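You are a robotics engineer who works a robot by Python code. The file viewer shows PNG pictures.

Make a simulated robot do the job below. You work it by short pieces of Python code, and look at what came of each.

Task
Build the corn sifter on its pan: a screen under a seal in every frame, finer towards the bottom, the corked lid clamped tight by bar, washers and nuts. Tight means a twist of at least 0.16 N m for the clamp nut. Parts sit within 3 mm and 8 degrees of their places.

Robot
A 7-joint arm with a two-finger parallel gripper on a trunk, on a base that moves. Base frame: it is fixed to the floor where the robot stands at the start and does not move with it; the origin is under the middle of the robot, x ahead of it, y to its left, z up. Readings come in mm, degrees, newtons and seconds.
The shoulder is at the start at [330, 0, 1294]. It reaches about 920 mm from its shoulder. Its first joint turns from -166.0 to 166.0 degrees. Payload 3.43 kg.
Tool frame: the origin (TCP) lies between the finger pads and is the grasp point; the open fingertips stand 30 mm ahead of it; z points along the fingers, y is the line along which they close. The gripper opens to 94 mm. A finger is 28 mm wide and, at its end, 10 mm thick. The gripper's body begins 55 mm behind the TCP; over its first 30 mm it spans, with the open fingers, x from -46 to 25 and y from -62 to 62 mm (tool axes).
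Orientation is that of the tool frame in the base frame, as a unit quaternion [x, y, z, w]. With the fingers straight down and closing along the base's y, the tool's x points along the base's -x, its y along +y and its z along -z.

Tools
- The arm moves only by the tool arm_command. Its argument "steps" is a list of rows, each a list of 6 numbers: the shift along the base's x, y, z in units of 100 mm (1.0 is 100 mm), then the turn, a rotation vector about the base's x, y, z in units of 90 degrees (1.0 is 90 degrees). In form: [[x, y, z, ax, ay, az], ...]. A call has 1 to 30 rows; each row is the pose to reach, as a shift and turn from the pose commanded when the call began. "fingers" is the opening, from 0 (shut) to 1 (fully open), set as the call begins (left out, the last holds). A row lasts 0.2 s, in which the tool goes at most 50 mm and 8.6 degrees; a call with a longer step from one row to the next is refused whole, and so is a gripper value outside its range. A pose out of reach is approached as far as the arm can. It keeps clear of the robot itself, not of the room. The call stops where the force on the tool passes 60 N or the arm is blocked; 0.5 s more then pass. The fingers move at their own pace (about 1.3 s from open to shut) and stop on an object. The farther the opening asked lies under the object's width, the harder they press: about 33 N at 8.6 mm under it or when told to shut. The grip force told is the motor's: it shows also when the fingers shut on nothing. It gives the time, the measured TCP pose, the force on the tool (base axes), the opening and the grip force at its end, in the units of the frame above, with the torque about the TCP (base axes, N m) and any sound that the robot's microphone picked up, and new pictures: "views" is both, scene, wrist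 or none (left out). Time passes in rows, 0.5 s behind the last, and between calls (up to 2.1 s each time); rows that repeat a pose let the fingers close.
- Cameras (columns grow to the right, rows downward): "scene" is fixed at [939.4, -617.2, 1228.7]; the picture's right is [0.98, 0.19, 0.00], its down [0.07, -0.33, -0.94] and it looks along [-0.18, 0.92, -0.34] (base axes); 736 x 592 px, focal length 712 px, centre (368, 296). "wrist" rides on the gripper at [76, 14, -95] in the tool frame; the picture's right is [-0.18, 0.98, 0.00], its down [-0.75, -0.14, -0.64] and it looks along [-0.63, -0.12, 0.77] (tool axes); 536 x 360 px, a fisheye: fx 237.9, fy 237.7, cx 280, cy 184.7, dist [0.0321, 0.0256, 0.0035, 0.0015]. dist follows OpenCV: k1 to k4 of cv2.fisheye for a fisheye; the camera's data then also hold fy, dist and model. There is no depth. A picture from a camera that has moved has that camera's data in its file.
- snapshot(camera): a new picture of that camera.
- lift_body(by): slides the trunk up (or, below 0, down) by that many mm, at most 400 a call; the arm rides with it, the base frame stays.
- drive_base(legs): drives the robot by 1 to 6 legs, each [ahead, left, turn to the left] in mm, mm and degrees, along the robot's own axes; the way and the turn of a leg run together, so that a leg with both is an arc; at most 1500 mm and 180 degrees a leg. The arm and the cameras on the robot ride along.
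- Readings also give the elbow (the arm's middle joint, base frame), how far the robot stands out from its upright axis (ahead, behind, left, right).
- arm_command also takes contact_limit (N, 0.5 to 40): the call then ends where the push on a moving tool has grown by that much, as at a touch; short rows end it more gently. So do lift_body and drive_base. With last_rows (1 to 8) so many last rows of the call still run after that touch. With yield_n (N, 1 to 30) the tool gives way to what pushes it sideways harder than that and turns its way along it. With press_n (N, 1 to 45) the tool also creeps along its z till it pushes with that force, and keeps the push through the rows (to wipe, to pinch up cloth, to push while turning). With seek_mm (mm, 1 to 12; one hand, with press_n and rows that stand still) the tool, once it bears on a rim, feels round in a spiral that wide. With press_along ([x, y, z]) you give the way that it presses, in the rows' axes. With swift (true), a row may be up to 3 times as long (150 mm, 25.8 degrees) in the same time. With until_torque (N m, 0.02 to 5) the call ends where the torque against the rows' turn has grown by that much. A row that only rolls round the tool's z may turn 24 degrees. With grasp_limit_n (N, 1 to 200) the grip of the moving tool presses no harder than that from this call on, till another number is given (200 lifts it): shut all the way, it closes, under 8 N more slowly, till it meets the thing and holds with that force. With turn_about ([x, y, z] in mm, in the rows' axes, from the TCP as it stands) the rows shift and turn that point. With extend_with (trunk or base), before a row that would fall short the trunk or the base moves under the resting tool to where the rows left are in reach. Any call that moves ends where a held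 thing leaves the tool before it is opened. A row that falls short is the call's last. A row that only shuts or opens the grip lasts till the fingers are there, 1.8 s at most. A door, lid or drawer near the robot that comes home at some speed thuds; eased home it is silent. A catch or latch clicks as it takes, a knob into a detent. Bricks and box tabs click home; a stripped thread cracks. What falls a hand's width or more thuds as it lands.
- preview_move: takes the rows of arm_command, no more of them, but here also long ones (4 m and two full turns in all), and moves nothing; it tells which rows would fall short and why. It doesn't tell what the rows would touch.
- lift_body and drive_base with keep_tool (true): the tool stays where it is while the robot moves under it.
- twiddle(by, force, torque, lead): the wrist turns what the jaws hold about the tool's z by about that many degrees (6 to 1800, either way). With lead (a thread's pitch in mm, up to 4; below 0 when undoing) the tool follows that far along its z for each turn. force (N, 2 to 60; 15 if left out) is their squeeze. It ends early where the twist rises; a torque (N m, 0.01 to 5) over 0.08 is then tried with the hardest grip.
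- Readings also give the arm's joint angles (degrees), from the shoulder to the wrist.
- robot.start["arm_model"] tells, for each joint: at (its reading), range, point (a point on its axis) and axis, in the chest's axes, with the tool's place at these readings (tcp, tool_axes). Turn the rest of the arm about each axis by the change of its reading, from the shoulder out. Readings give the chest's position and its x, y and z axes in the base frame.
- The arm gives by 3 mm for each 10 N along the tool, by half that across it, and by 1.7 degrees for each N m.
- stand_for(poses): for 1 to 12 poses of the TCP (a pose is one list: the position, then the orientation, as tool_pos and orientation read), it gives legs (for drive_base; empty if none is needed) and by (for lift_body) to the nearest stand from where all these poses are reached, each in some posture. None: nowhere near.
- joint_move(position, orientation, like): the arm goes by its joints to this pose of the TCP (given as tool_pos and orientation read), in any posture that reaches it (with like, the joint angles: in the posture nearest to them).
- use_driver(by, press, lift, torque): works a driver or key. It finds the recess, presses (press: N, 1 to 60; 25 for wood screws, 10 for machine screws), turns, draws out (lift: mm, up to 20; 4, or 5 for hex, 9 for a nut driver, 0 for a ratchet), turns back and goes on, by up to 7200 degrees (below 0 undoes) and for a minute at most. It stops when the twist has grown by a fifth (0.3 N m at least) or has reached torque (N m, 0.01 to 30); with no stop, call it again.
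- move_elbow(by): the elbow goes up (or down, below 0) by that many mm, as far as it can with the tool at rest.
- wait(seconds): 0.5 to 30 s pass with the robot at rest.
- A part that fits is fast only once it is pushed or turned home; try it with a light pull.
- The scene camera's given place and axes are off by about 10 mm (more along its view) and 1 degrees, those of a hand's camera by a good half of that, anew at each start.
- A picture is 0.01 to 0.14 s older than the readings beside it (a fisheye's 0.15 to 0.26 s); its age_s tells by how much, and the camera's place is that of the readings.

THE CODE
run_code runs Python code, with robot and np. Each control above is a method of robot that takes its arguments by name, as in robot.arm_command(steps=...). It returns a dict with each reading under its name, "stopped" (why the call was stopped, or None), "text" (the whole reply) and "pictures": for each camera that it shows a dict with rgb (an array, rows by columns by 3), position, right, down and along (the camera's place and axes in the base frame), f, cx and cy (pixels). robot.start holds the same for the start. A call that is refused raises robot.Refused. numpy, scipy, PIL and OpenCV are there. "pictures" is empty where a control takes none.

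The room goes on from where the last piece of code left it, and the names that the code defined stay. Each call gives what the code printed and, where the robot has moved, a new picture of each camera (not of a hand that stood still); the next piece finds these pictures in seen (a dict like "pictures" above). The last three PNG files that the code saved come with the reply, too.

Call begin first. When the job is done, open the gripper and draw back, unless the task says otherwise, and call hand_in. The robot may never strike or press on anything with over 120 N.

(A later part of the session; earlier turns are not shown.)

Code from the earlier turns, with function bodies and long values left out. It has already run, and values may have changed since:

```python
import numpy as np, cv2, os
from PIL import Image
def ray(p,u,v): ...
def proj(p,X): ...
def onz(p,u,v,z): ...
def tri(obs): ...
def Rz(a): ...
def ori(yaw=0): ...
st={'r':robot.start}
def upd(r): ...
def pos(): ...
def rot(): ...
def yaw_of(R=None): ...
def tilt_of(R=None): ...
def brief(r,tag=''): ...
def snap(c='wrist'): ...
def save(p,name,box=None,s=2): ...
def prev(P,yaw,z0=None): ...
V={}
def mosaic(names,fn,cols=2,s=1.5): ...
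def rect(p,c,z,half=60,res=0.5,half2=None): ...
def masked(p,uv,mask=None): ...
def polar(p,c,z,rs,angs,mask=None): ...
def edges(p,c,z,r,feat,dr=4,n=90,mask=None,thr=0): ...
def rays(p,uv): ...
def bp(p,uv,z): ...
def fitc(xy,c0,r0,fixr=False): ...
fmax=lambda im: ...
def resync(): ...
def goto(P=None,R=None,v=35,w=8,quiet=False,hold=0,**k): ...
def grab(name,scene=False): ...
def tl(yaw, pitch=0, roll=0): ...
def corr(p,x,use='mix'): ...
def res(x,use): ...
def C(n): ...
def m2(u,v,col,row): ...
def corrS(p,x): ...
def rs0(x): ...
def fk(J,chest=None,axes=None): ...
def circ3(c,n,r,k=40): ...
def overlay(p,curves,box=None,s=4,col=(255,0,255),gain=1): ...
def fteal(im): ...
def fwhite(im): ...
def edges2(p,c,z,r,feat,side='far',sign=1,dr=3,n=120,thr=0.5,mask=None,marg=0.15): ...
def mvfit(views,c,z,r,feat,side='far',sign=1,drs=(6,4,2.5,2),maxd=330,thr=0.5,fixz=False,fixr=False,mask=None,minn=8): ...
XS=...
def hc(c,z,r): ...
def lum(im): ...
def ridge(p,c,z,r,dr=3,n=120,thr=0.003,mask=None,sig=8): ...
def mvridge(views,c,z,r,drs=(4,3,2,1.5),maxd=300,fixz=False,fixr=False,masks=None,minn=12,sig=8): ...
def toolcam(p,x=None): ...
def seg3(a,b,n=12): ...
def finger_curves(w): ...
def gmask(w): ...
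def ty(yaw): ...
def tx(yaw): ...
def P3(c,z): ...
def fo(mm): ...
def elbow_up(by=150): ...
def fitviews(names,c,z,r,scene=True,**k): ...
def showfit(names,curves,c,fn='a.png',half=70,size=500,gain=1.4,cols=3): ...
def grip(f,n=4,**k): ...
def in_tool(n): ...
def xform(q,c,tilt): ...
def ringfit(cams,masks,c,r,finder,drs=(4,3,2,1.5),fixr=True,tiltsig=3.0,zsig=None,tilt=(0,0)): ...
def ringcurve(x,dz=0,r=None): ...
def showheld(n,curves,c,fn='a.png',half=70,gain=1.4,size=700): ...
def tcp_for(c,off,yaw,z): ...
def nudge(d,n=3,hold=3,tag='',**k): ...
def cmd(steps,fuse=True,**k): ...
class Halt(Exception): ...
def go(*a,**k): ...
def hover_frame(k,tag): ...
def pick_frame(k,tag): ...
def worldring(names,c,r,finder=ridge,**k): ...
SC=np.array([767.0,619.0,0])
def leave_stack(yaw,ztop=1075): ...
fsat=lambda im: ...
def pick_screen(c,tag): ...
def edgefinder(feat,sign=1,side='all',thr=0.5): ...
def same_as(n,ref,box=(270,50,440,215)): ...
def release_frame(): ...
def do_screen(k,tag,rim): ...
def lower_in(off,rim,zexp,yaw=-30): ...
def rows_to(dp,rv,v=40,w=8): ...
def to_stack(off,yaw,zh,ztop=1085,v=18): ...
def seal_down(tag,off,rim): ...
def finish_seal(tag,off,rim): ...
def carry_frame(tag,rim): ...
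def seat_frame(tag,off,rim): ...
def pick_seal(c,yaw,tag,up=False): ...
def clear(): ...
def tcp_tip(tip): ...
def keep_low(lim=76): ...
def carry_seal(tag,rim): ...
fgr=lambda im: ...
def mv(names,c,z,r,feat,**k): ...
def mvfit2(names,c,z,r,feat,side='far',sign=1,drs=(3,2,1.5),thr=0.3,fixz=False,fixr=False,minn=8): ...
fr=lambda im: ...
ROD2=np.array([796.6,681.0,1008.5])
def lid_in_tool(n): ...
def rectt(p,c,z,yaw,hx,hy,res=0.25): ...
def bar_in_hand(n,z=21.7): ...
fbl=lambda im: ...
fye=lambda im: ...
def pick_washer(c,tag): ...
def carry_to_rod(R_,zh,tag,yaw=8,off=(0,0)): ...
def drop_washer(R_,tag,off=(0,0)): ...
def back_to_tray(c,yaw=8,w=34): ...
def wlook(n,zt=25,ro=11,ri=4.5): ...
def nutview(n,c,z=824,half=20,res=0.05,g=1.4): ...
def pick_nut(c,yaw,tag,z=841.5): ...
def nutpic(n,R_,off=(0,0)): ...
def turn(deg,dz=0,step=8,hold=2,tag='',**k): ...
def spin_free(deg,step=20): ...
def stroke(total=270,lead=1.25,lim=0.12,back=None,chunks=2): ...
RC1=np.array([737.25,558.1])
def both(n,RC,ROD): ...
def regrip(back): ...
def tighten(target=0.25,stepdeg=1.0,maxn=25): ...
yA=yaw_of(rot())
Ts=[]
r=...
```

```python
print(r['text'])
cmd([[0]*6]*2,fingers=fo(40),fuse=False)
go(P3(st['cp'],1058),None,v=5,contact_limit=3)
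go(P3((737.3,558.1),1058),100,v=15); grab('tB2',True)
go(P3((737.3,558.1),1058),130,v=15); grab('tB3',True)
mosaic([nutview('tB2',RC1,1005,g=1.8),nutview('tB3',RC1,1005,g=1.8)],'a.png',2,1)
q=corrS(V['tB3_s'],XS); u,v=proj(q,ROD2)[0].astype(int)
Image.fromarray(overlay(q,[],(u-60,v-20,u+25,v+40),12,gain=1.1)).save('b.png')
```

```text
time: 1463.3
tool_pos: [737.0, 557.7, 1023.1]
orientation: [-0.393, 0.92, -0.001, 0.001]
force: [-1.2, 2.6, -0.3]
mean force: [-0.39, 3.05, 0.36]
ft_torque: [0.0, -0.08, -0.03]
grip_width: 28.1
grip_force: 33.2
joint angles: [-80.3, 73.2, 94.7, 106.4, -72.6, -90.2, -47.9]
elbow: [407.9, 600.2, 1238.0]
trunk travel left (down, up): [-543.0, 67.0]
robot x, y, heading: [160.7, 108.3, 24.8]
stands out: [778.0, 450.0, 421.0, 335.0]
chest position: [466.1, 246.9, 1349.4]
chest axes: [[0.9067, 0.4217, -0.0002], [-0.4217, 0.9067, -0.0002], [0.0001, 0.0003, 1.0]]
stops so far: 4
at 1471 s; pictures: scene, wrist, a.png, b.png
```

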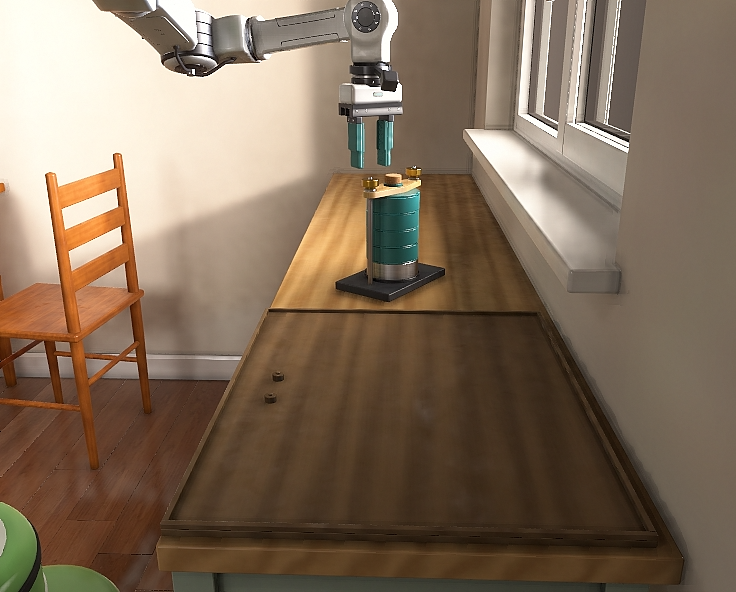

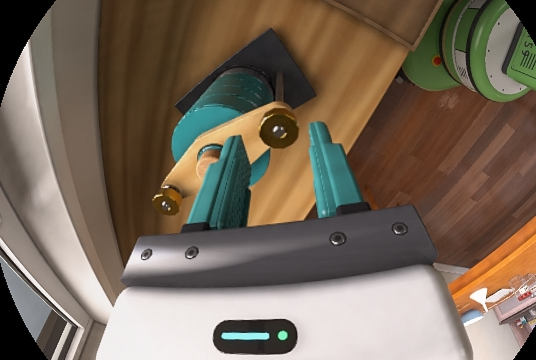

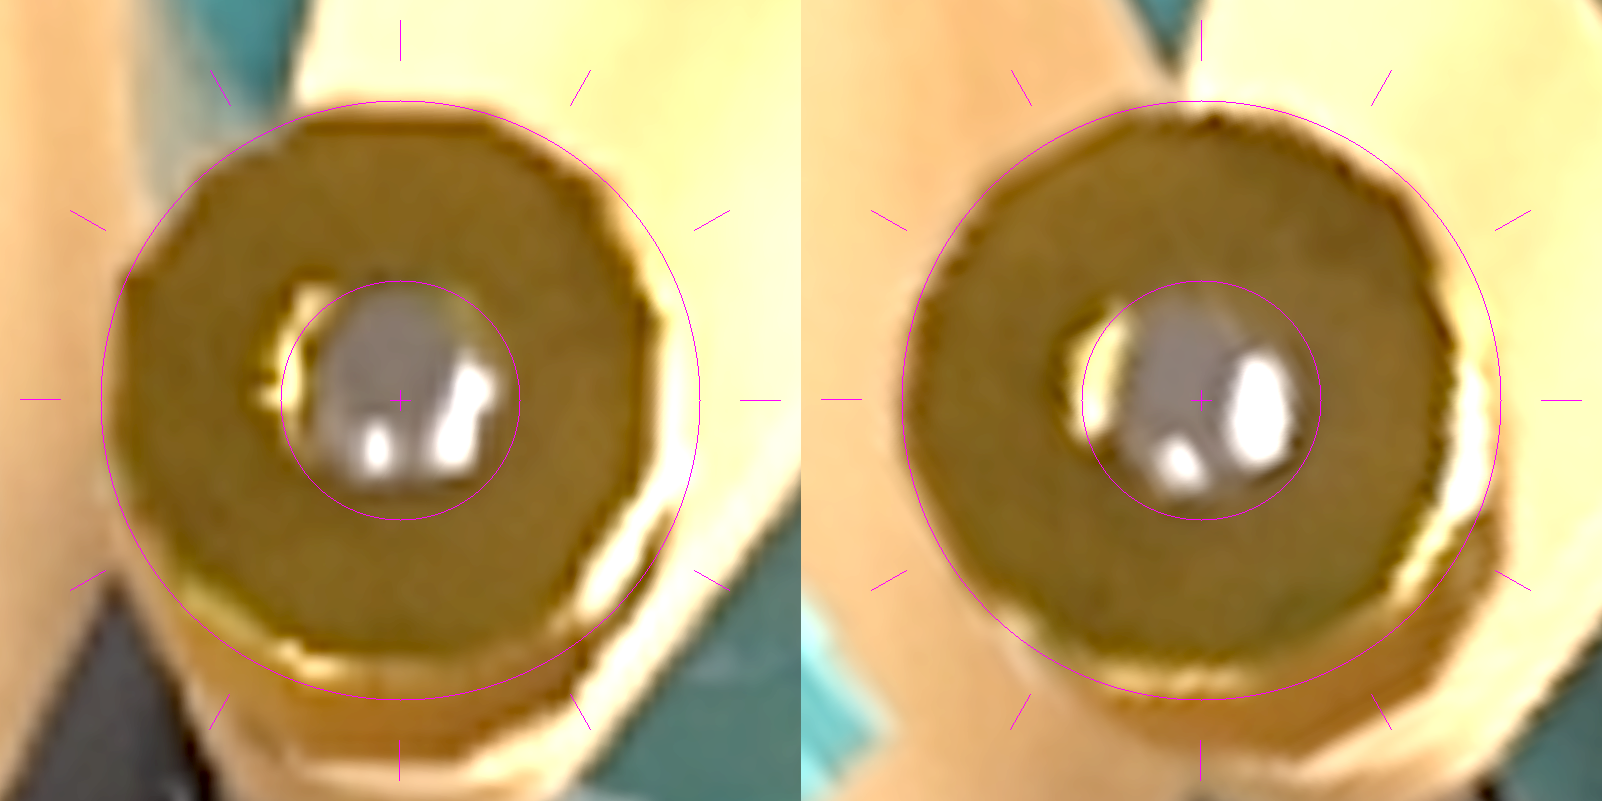

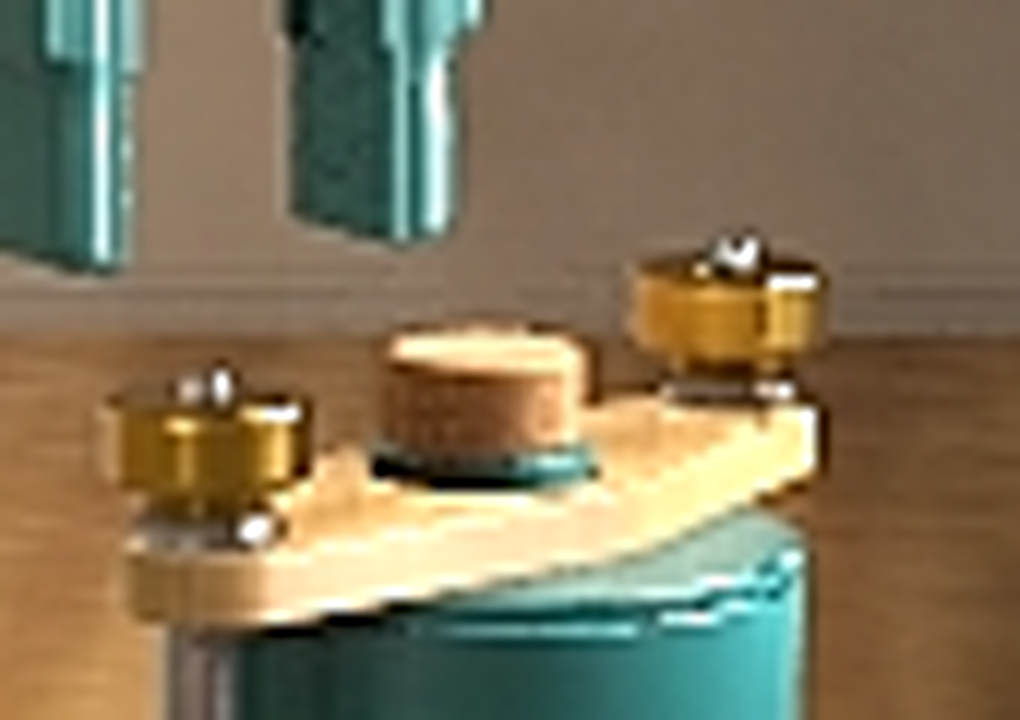

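```python
go(P3((737.3,558.1),1058),81,v=15)
go(P3((737.3,558.1),1023.8),81,v=3,contact_limit=3); brief(st['r'])
grip(0); grab('tB4')
lg=tighten(0.27,1.0,9)
Ts=[]
for i in range(6):
    r=upd(robot.wait(seconds=0.5)); Ts.append(r['ft_torque'][2])
print(Ts,np.mean(Ts))
grab('tB5')
mosaic([overlay(in_tool(n),[],(245,120,315,190),11,gain=1.5) for n in ('tB4','tB5')],'a.png',2,1)
```

```text
t 1475.9 pos [737.3, 558.7, 1025.0] yaw 80.8 tilt [-0.17 -0.15] F [0.6, -0.9, -0.3] T [0.01, -0.01, 0.0] w 41.3 gf 0.0   
grip t 1477.5 pos [738.1, 558.3, 1023.6] yaw 80.7 tilt [-0.25 -0.06] F [-2.0, 0.0, 0.2] T [0.01, 0.08, -0.04] w 27.6 gf 32.6   
cmd yaw 80.0  yaw 80.2 F [0.0, 3.3, 0.1] T [0.03, 0.19, 0.07] w 27.6  
cmd yaw 79.0  yaw 79.5 F [-1.6, 3.1, -0.4] T [0.05, 0.03, 0.19] w 28.1  
cmd yaw 78.0  yaw 78.7 F [-0.9, 2.6, 0.0] T [0.0, 0.0, 0.22] w 28.1  
cmd yaw 77.0  yaw 77.7 F [-1.6, 2.9, -0.1] T [0.01, 0.02, 0.22] w 28.1  
cmd yaw 76.0  yaw 76.8 F [-1.3, 2.3, 0.4] T [-0.01, -0.01, 0.22] w 28.1  
cmd yaw 75.0  yaw 75.5 F [-0.6, 2.0, 0.3] T [0.0, 0.0, 0.26] w 28.1  
cmd yaw 74.0  yaw 74.5 F [-0.3, 1.3, -0.4] T [0.01, 0.0, 0.26] w 28.1  
cmd yaw 73.0  yaw 73.7 F [-2.4, 2.5, -0.5] T [0.13, 0.04, 0.26] w 28.1  
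cmd yaw 72.0  yaw 72.8 F [-1.3, 0.4, 0.1] T [-0.03, 0.0, 0.26] w 28.1  
[0.25, 0.23, 0.22, 0.29, 0.23, 0.28] 0.25
at 1491 s; pictures: scene, wrist, a.png
```

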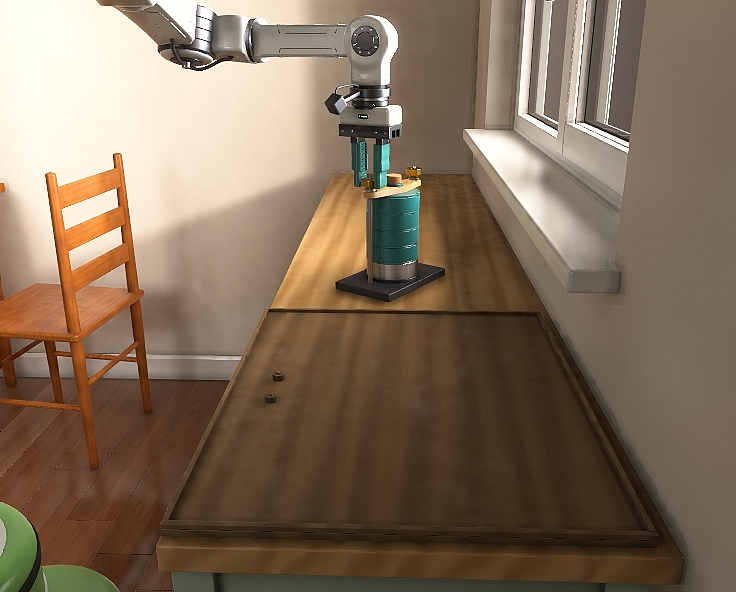

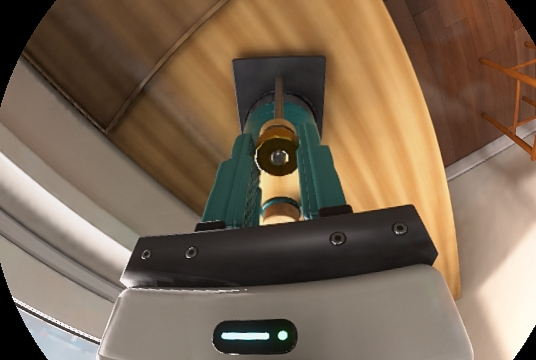

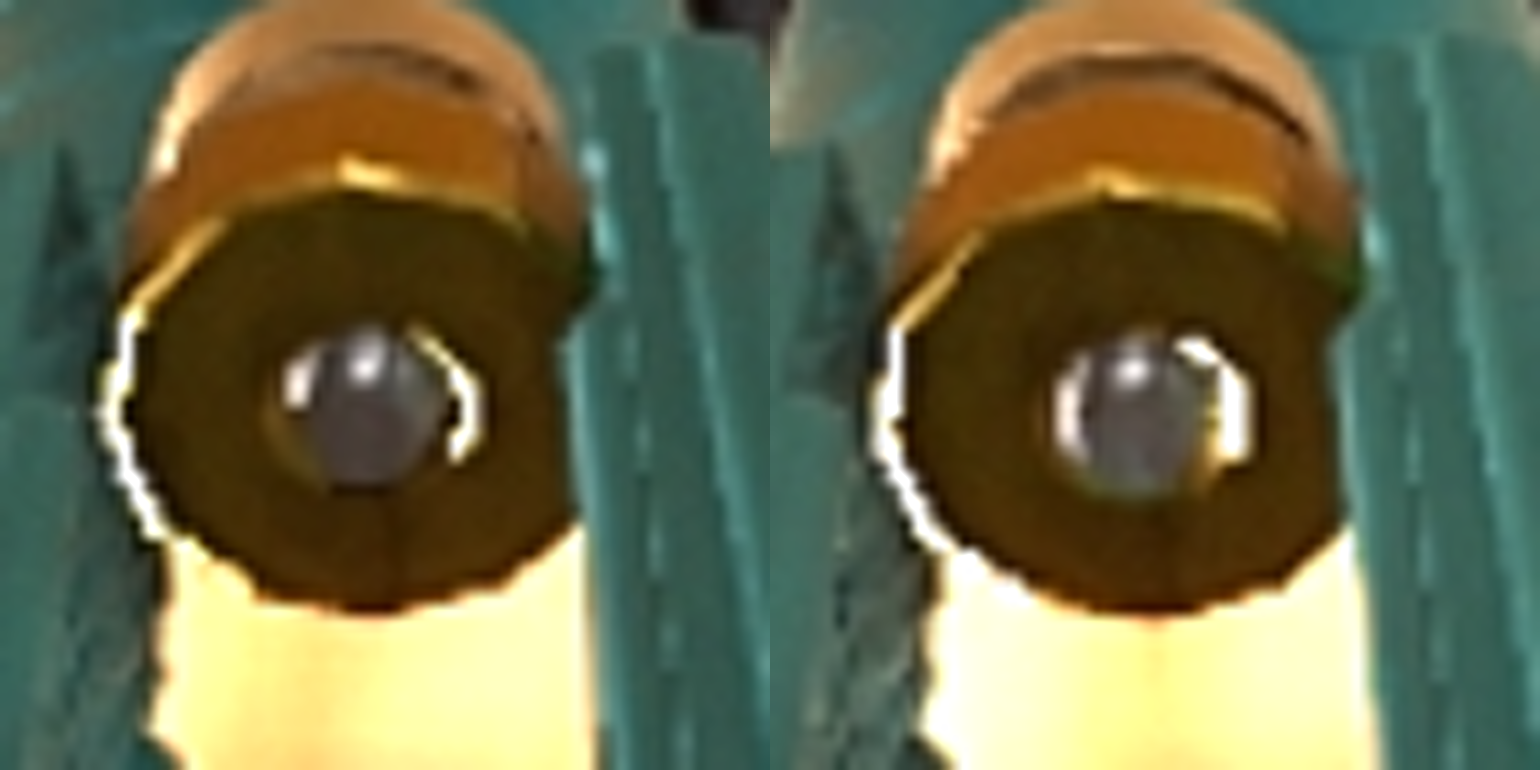

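```python
yB=yaw_of(rot()); print('yB',yB)
cmd([[0]*6]*2,fingers=fo(42),fuse=False)
go(P3(st['cp'],1058),None,v=5,contact_limit=3)
go(P3((796.6,680.5),1058),47,v=15); print(clear())
go(P3((796.6,680.5),1023.6),47,v=3,contact_limit=3); brief(st['r'])
grip(0); grab('tA2')
lg=tighten(0.27,1.0,7)
Ts=[]
for i in range(6):
    r=upd(robot.wait(seconds=0.5)); Ts.append(r['ft_torque'][2])
print(Ts,np.mean(Ts))
grab('tA3')
mosaic([overlay(in_tool(n),[],(245,120,315,190),11,gain=1.2) for n in ('tA2','tA3')],'a.png',2,1)
```

```text
yB 72.59395217198607
({'wall': 209, 'rod': 210}, [475.4, 610.0, 1281.1], [-69.6, 79.2, 89.4, 77.8, -79.2, -88.3, -30.3])
 t 1499.8 pos [796.9, 680.6, 1023.7] yaw 46.9 tilt [-0.05  0.11] F [-0.6, 0.5, -0.2] T [0.03, -0.02, 0.0] w 42.8 gf 0.1   
grip t 1501.3 pos [796.7, 680.7, 1023.4] yaw 46.9 tilt [-0.15  0.06] F [-1.5, 0.2, 0.7] T [-0.02, 0.05, -0.01] w 27.9 gf 32.6   
cmd yaw 46.0  yaw 46.2 F [-0.7, -0.5, 1.6] T [0.12, 0.1, 0.08] w 28.3  
cmd yaw 45.0  yaw 45.5 F [0.2, 1.7, 0.1] T [0.08, 0.02, 0.17] w 27.7  
cmd yaw 44.0  yaw 44.4 F [-0.7, 0.8, 1.4] T [0.01, -0.01, 0.25] w 27.7  
cmd yaw 43.0  yaw 43.4 F [0.2, -1.8, 1.0] T [-0.02, 0.02, 0.23] w 27.7  
cmd yaw 42.0  yaw 42.6 F [-0.5, -1.6, 0.9] T [-0.02, 0.02, 0.22] w 27.7  
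cmd yaw 41.0  yaw 41.7 F [-0.4, -1.1, 2.3] T [-0.03, 0.0, 0.24] w 27.7  
cmd yaw 40.0  yaw 40.6 F [-0.8, -1.6, 1.6] T [0.03, -0.01, 0.22] w 27.7  
[0.22, 0.29, 0.23, 0.23, 0.18, 0.19] 0.2233333333333333
at 1513 s; pictures: scene, wrist, a.png
```

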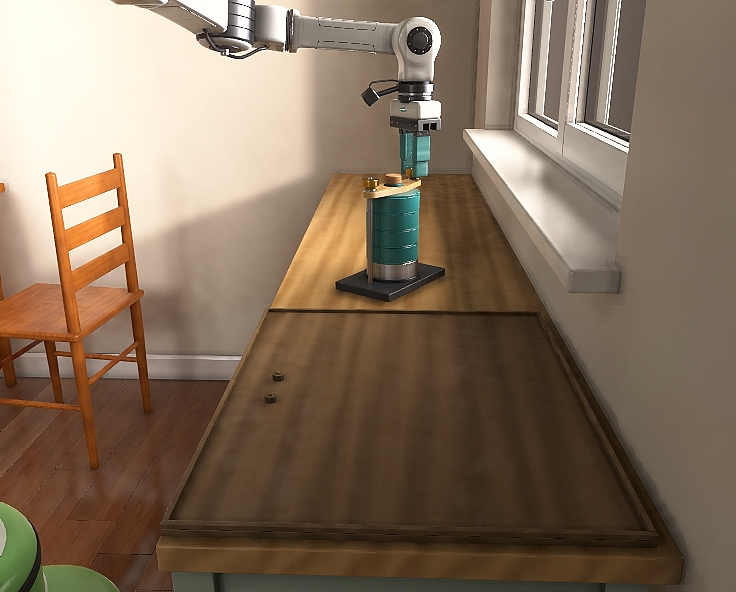

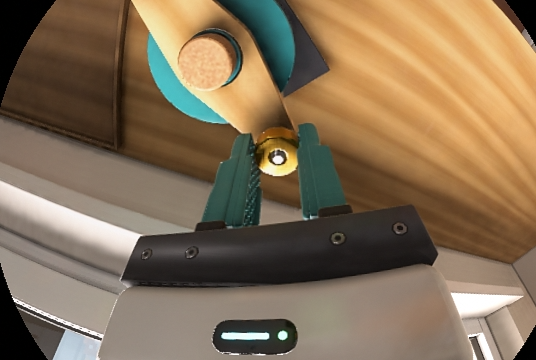

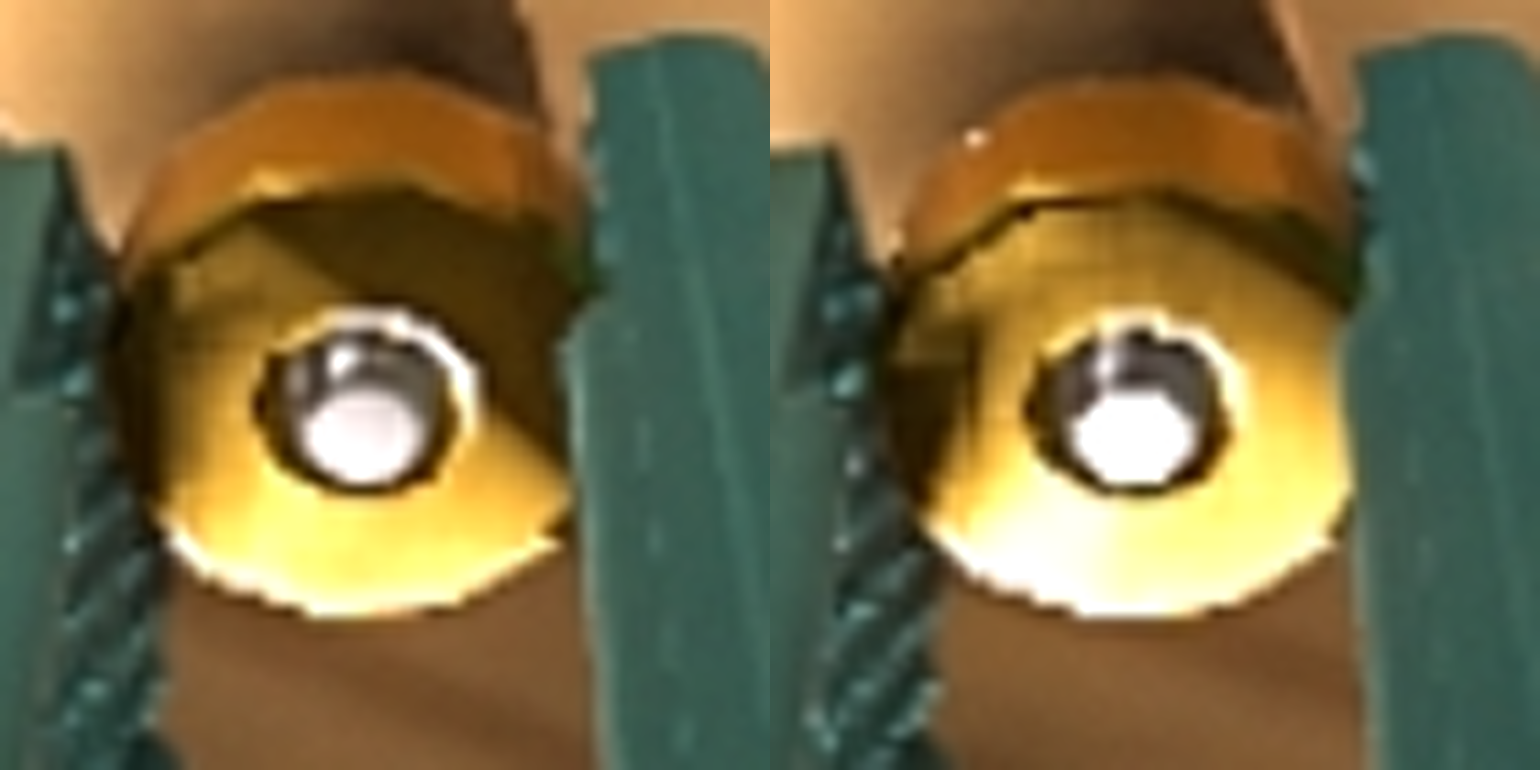

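```python
lg=tighten(0.30,1.0,2)
Ts=[]
for i in range(6):
    r=upd(robot.wait(seconds=0.5)); Ts.append(r['ft_torque'][2])
print(Ts,np.mean(Ts))
cmd([[0]*6]*2,fingers=fo(44),fuse=False)
go(P3(st['cp'],1065),None,v=5,contact_limit=3)
go(P3(SC,1070),8,v=15,fingers=1); print(clear()); grab('fin1',True)
go((700,600,1070),8,v=15); print(clear()); grab('fin2',True)
q=corrS(V['fin2_s'],XS)
Image.fromarray(overlay(q,[],(325,155,455,310),7,gain=1.2)).save('b.png')
Image.fromarray(overlay(C('fin1'),[],(170,20,400,190),5,gain=1.0)).save('a.png')
```

```text
cmd yaw 39.0  yaw 39.7 F [-1.1, 0.1, 1.1] T [-0.15, -0.05, 0.32] w 27.7  
[0.25, 0.25, 0.27, 0.25, 0.28, 0.26] 0.26
({'wall': 228, 'rod': 225}, [437.3, 611.8, 1287.4], [-75.5, 81.1, 91.9, 94.3, -80.9, -88.6, -2.2])
({'wall': 295, 'rod': 227}, [369.5, 597.9, 1287.5], [-86.1, 80.8, 93.6, 106.0, -80.2, -88.9, -3.5])
at 1525 s; pictures: scene, wrist, b.png, a.png
```

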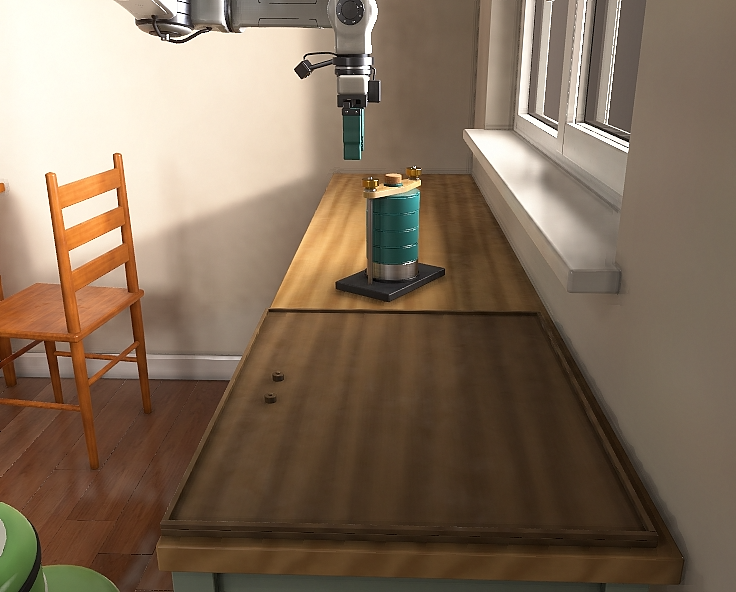

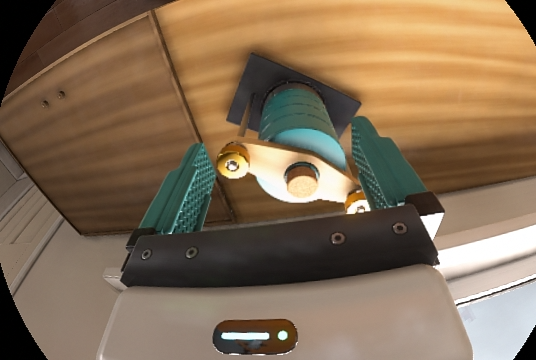

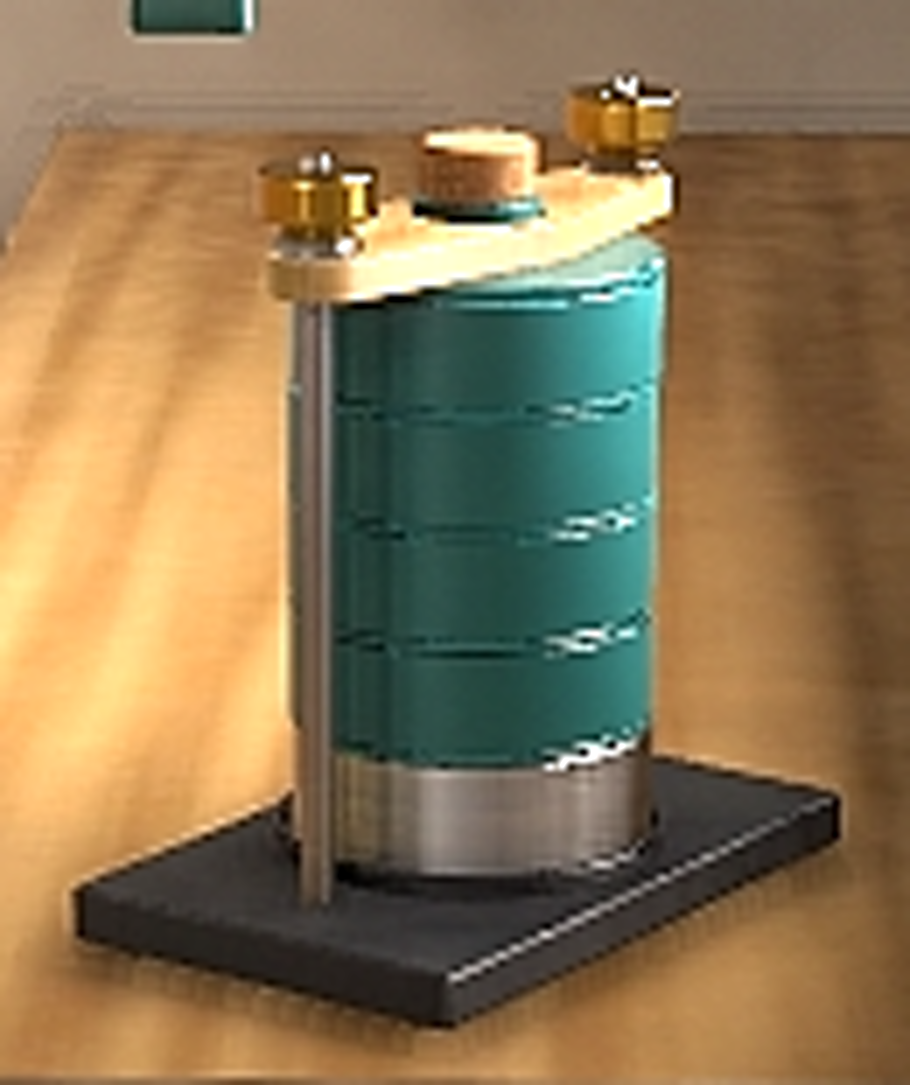

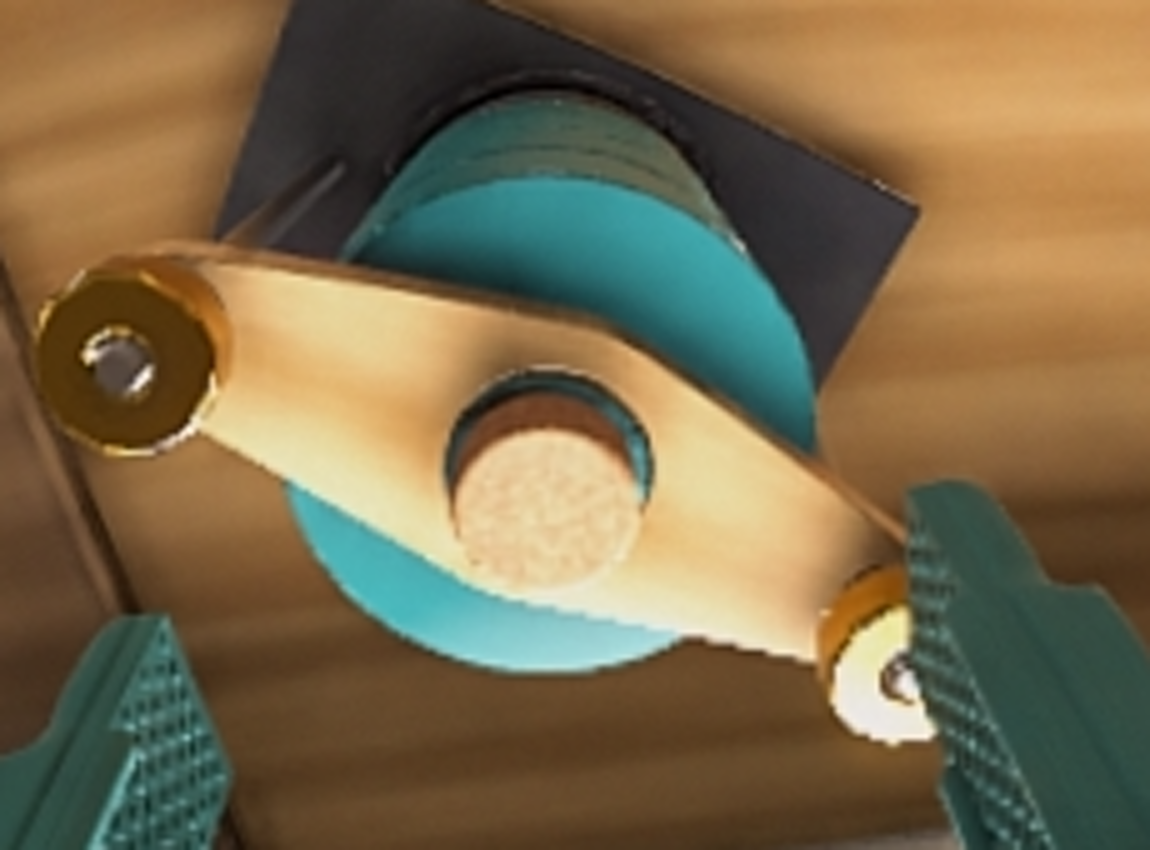

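```python
go((720,440,1070),8,v=15); print(clear())
go((740,300,1060),8,v=15); print(clear())
r=upd(robot.wait(seconds=3)); brief(r)
grab('fin3',True)
q=corrS(V['fin3_s'],XS)
Image.fromarray(overlay(q,[],(325,155,455,310),7,gain=1.2)).save('b.png')
```

```text
({'wall': 251, 'rod': 223}, [436.4, 608.8, 1265.6], [-75.6, 77.9, 95.4, 126.2, -76.9, -92.7, -34.0])
({'wall': 228, 'rod': 196}, [572.8, 587.6, 1232.6], [-53.3, 72.6, 95.8, 133.2, -73.2, -97.7, -63.0])
 t 1533.5 pos [741.5, 299.7, 1061.2] yaw 8.3 tilt [ 0.12 -0.11] F [0.0, 0.0, -0.2] T [0.01, 0.0, -0.01] w 93.8 gf 0.1
at 1534 s; pictures: scene, wrist, b.png
```

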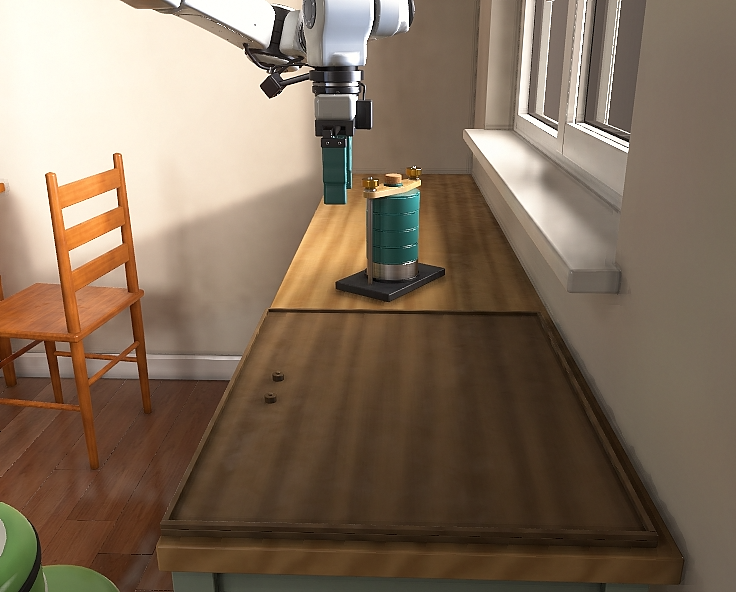

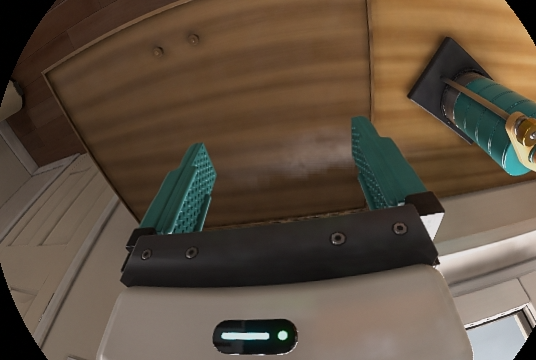

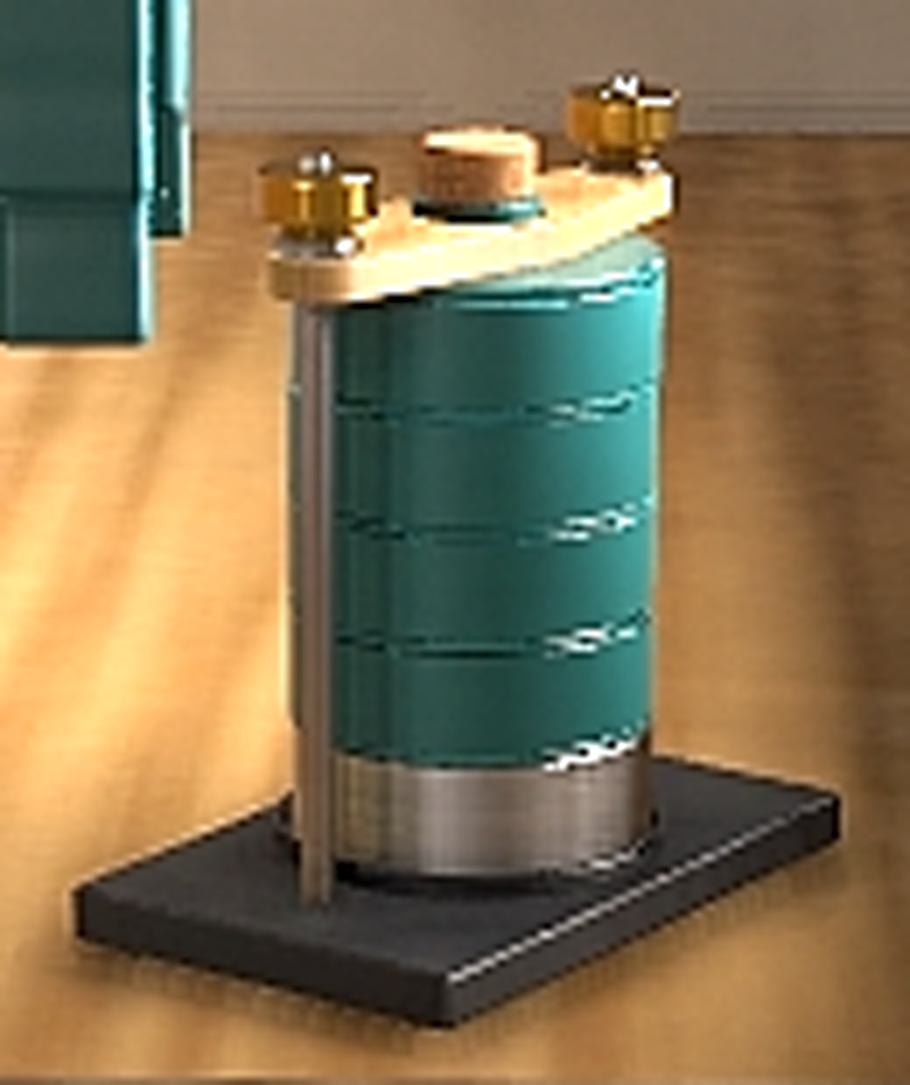

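Request:
hand_in()

```text
Handed in.
```

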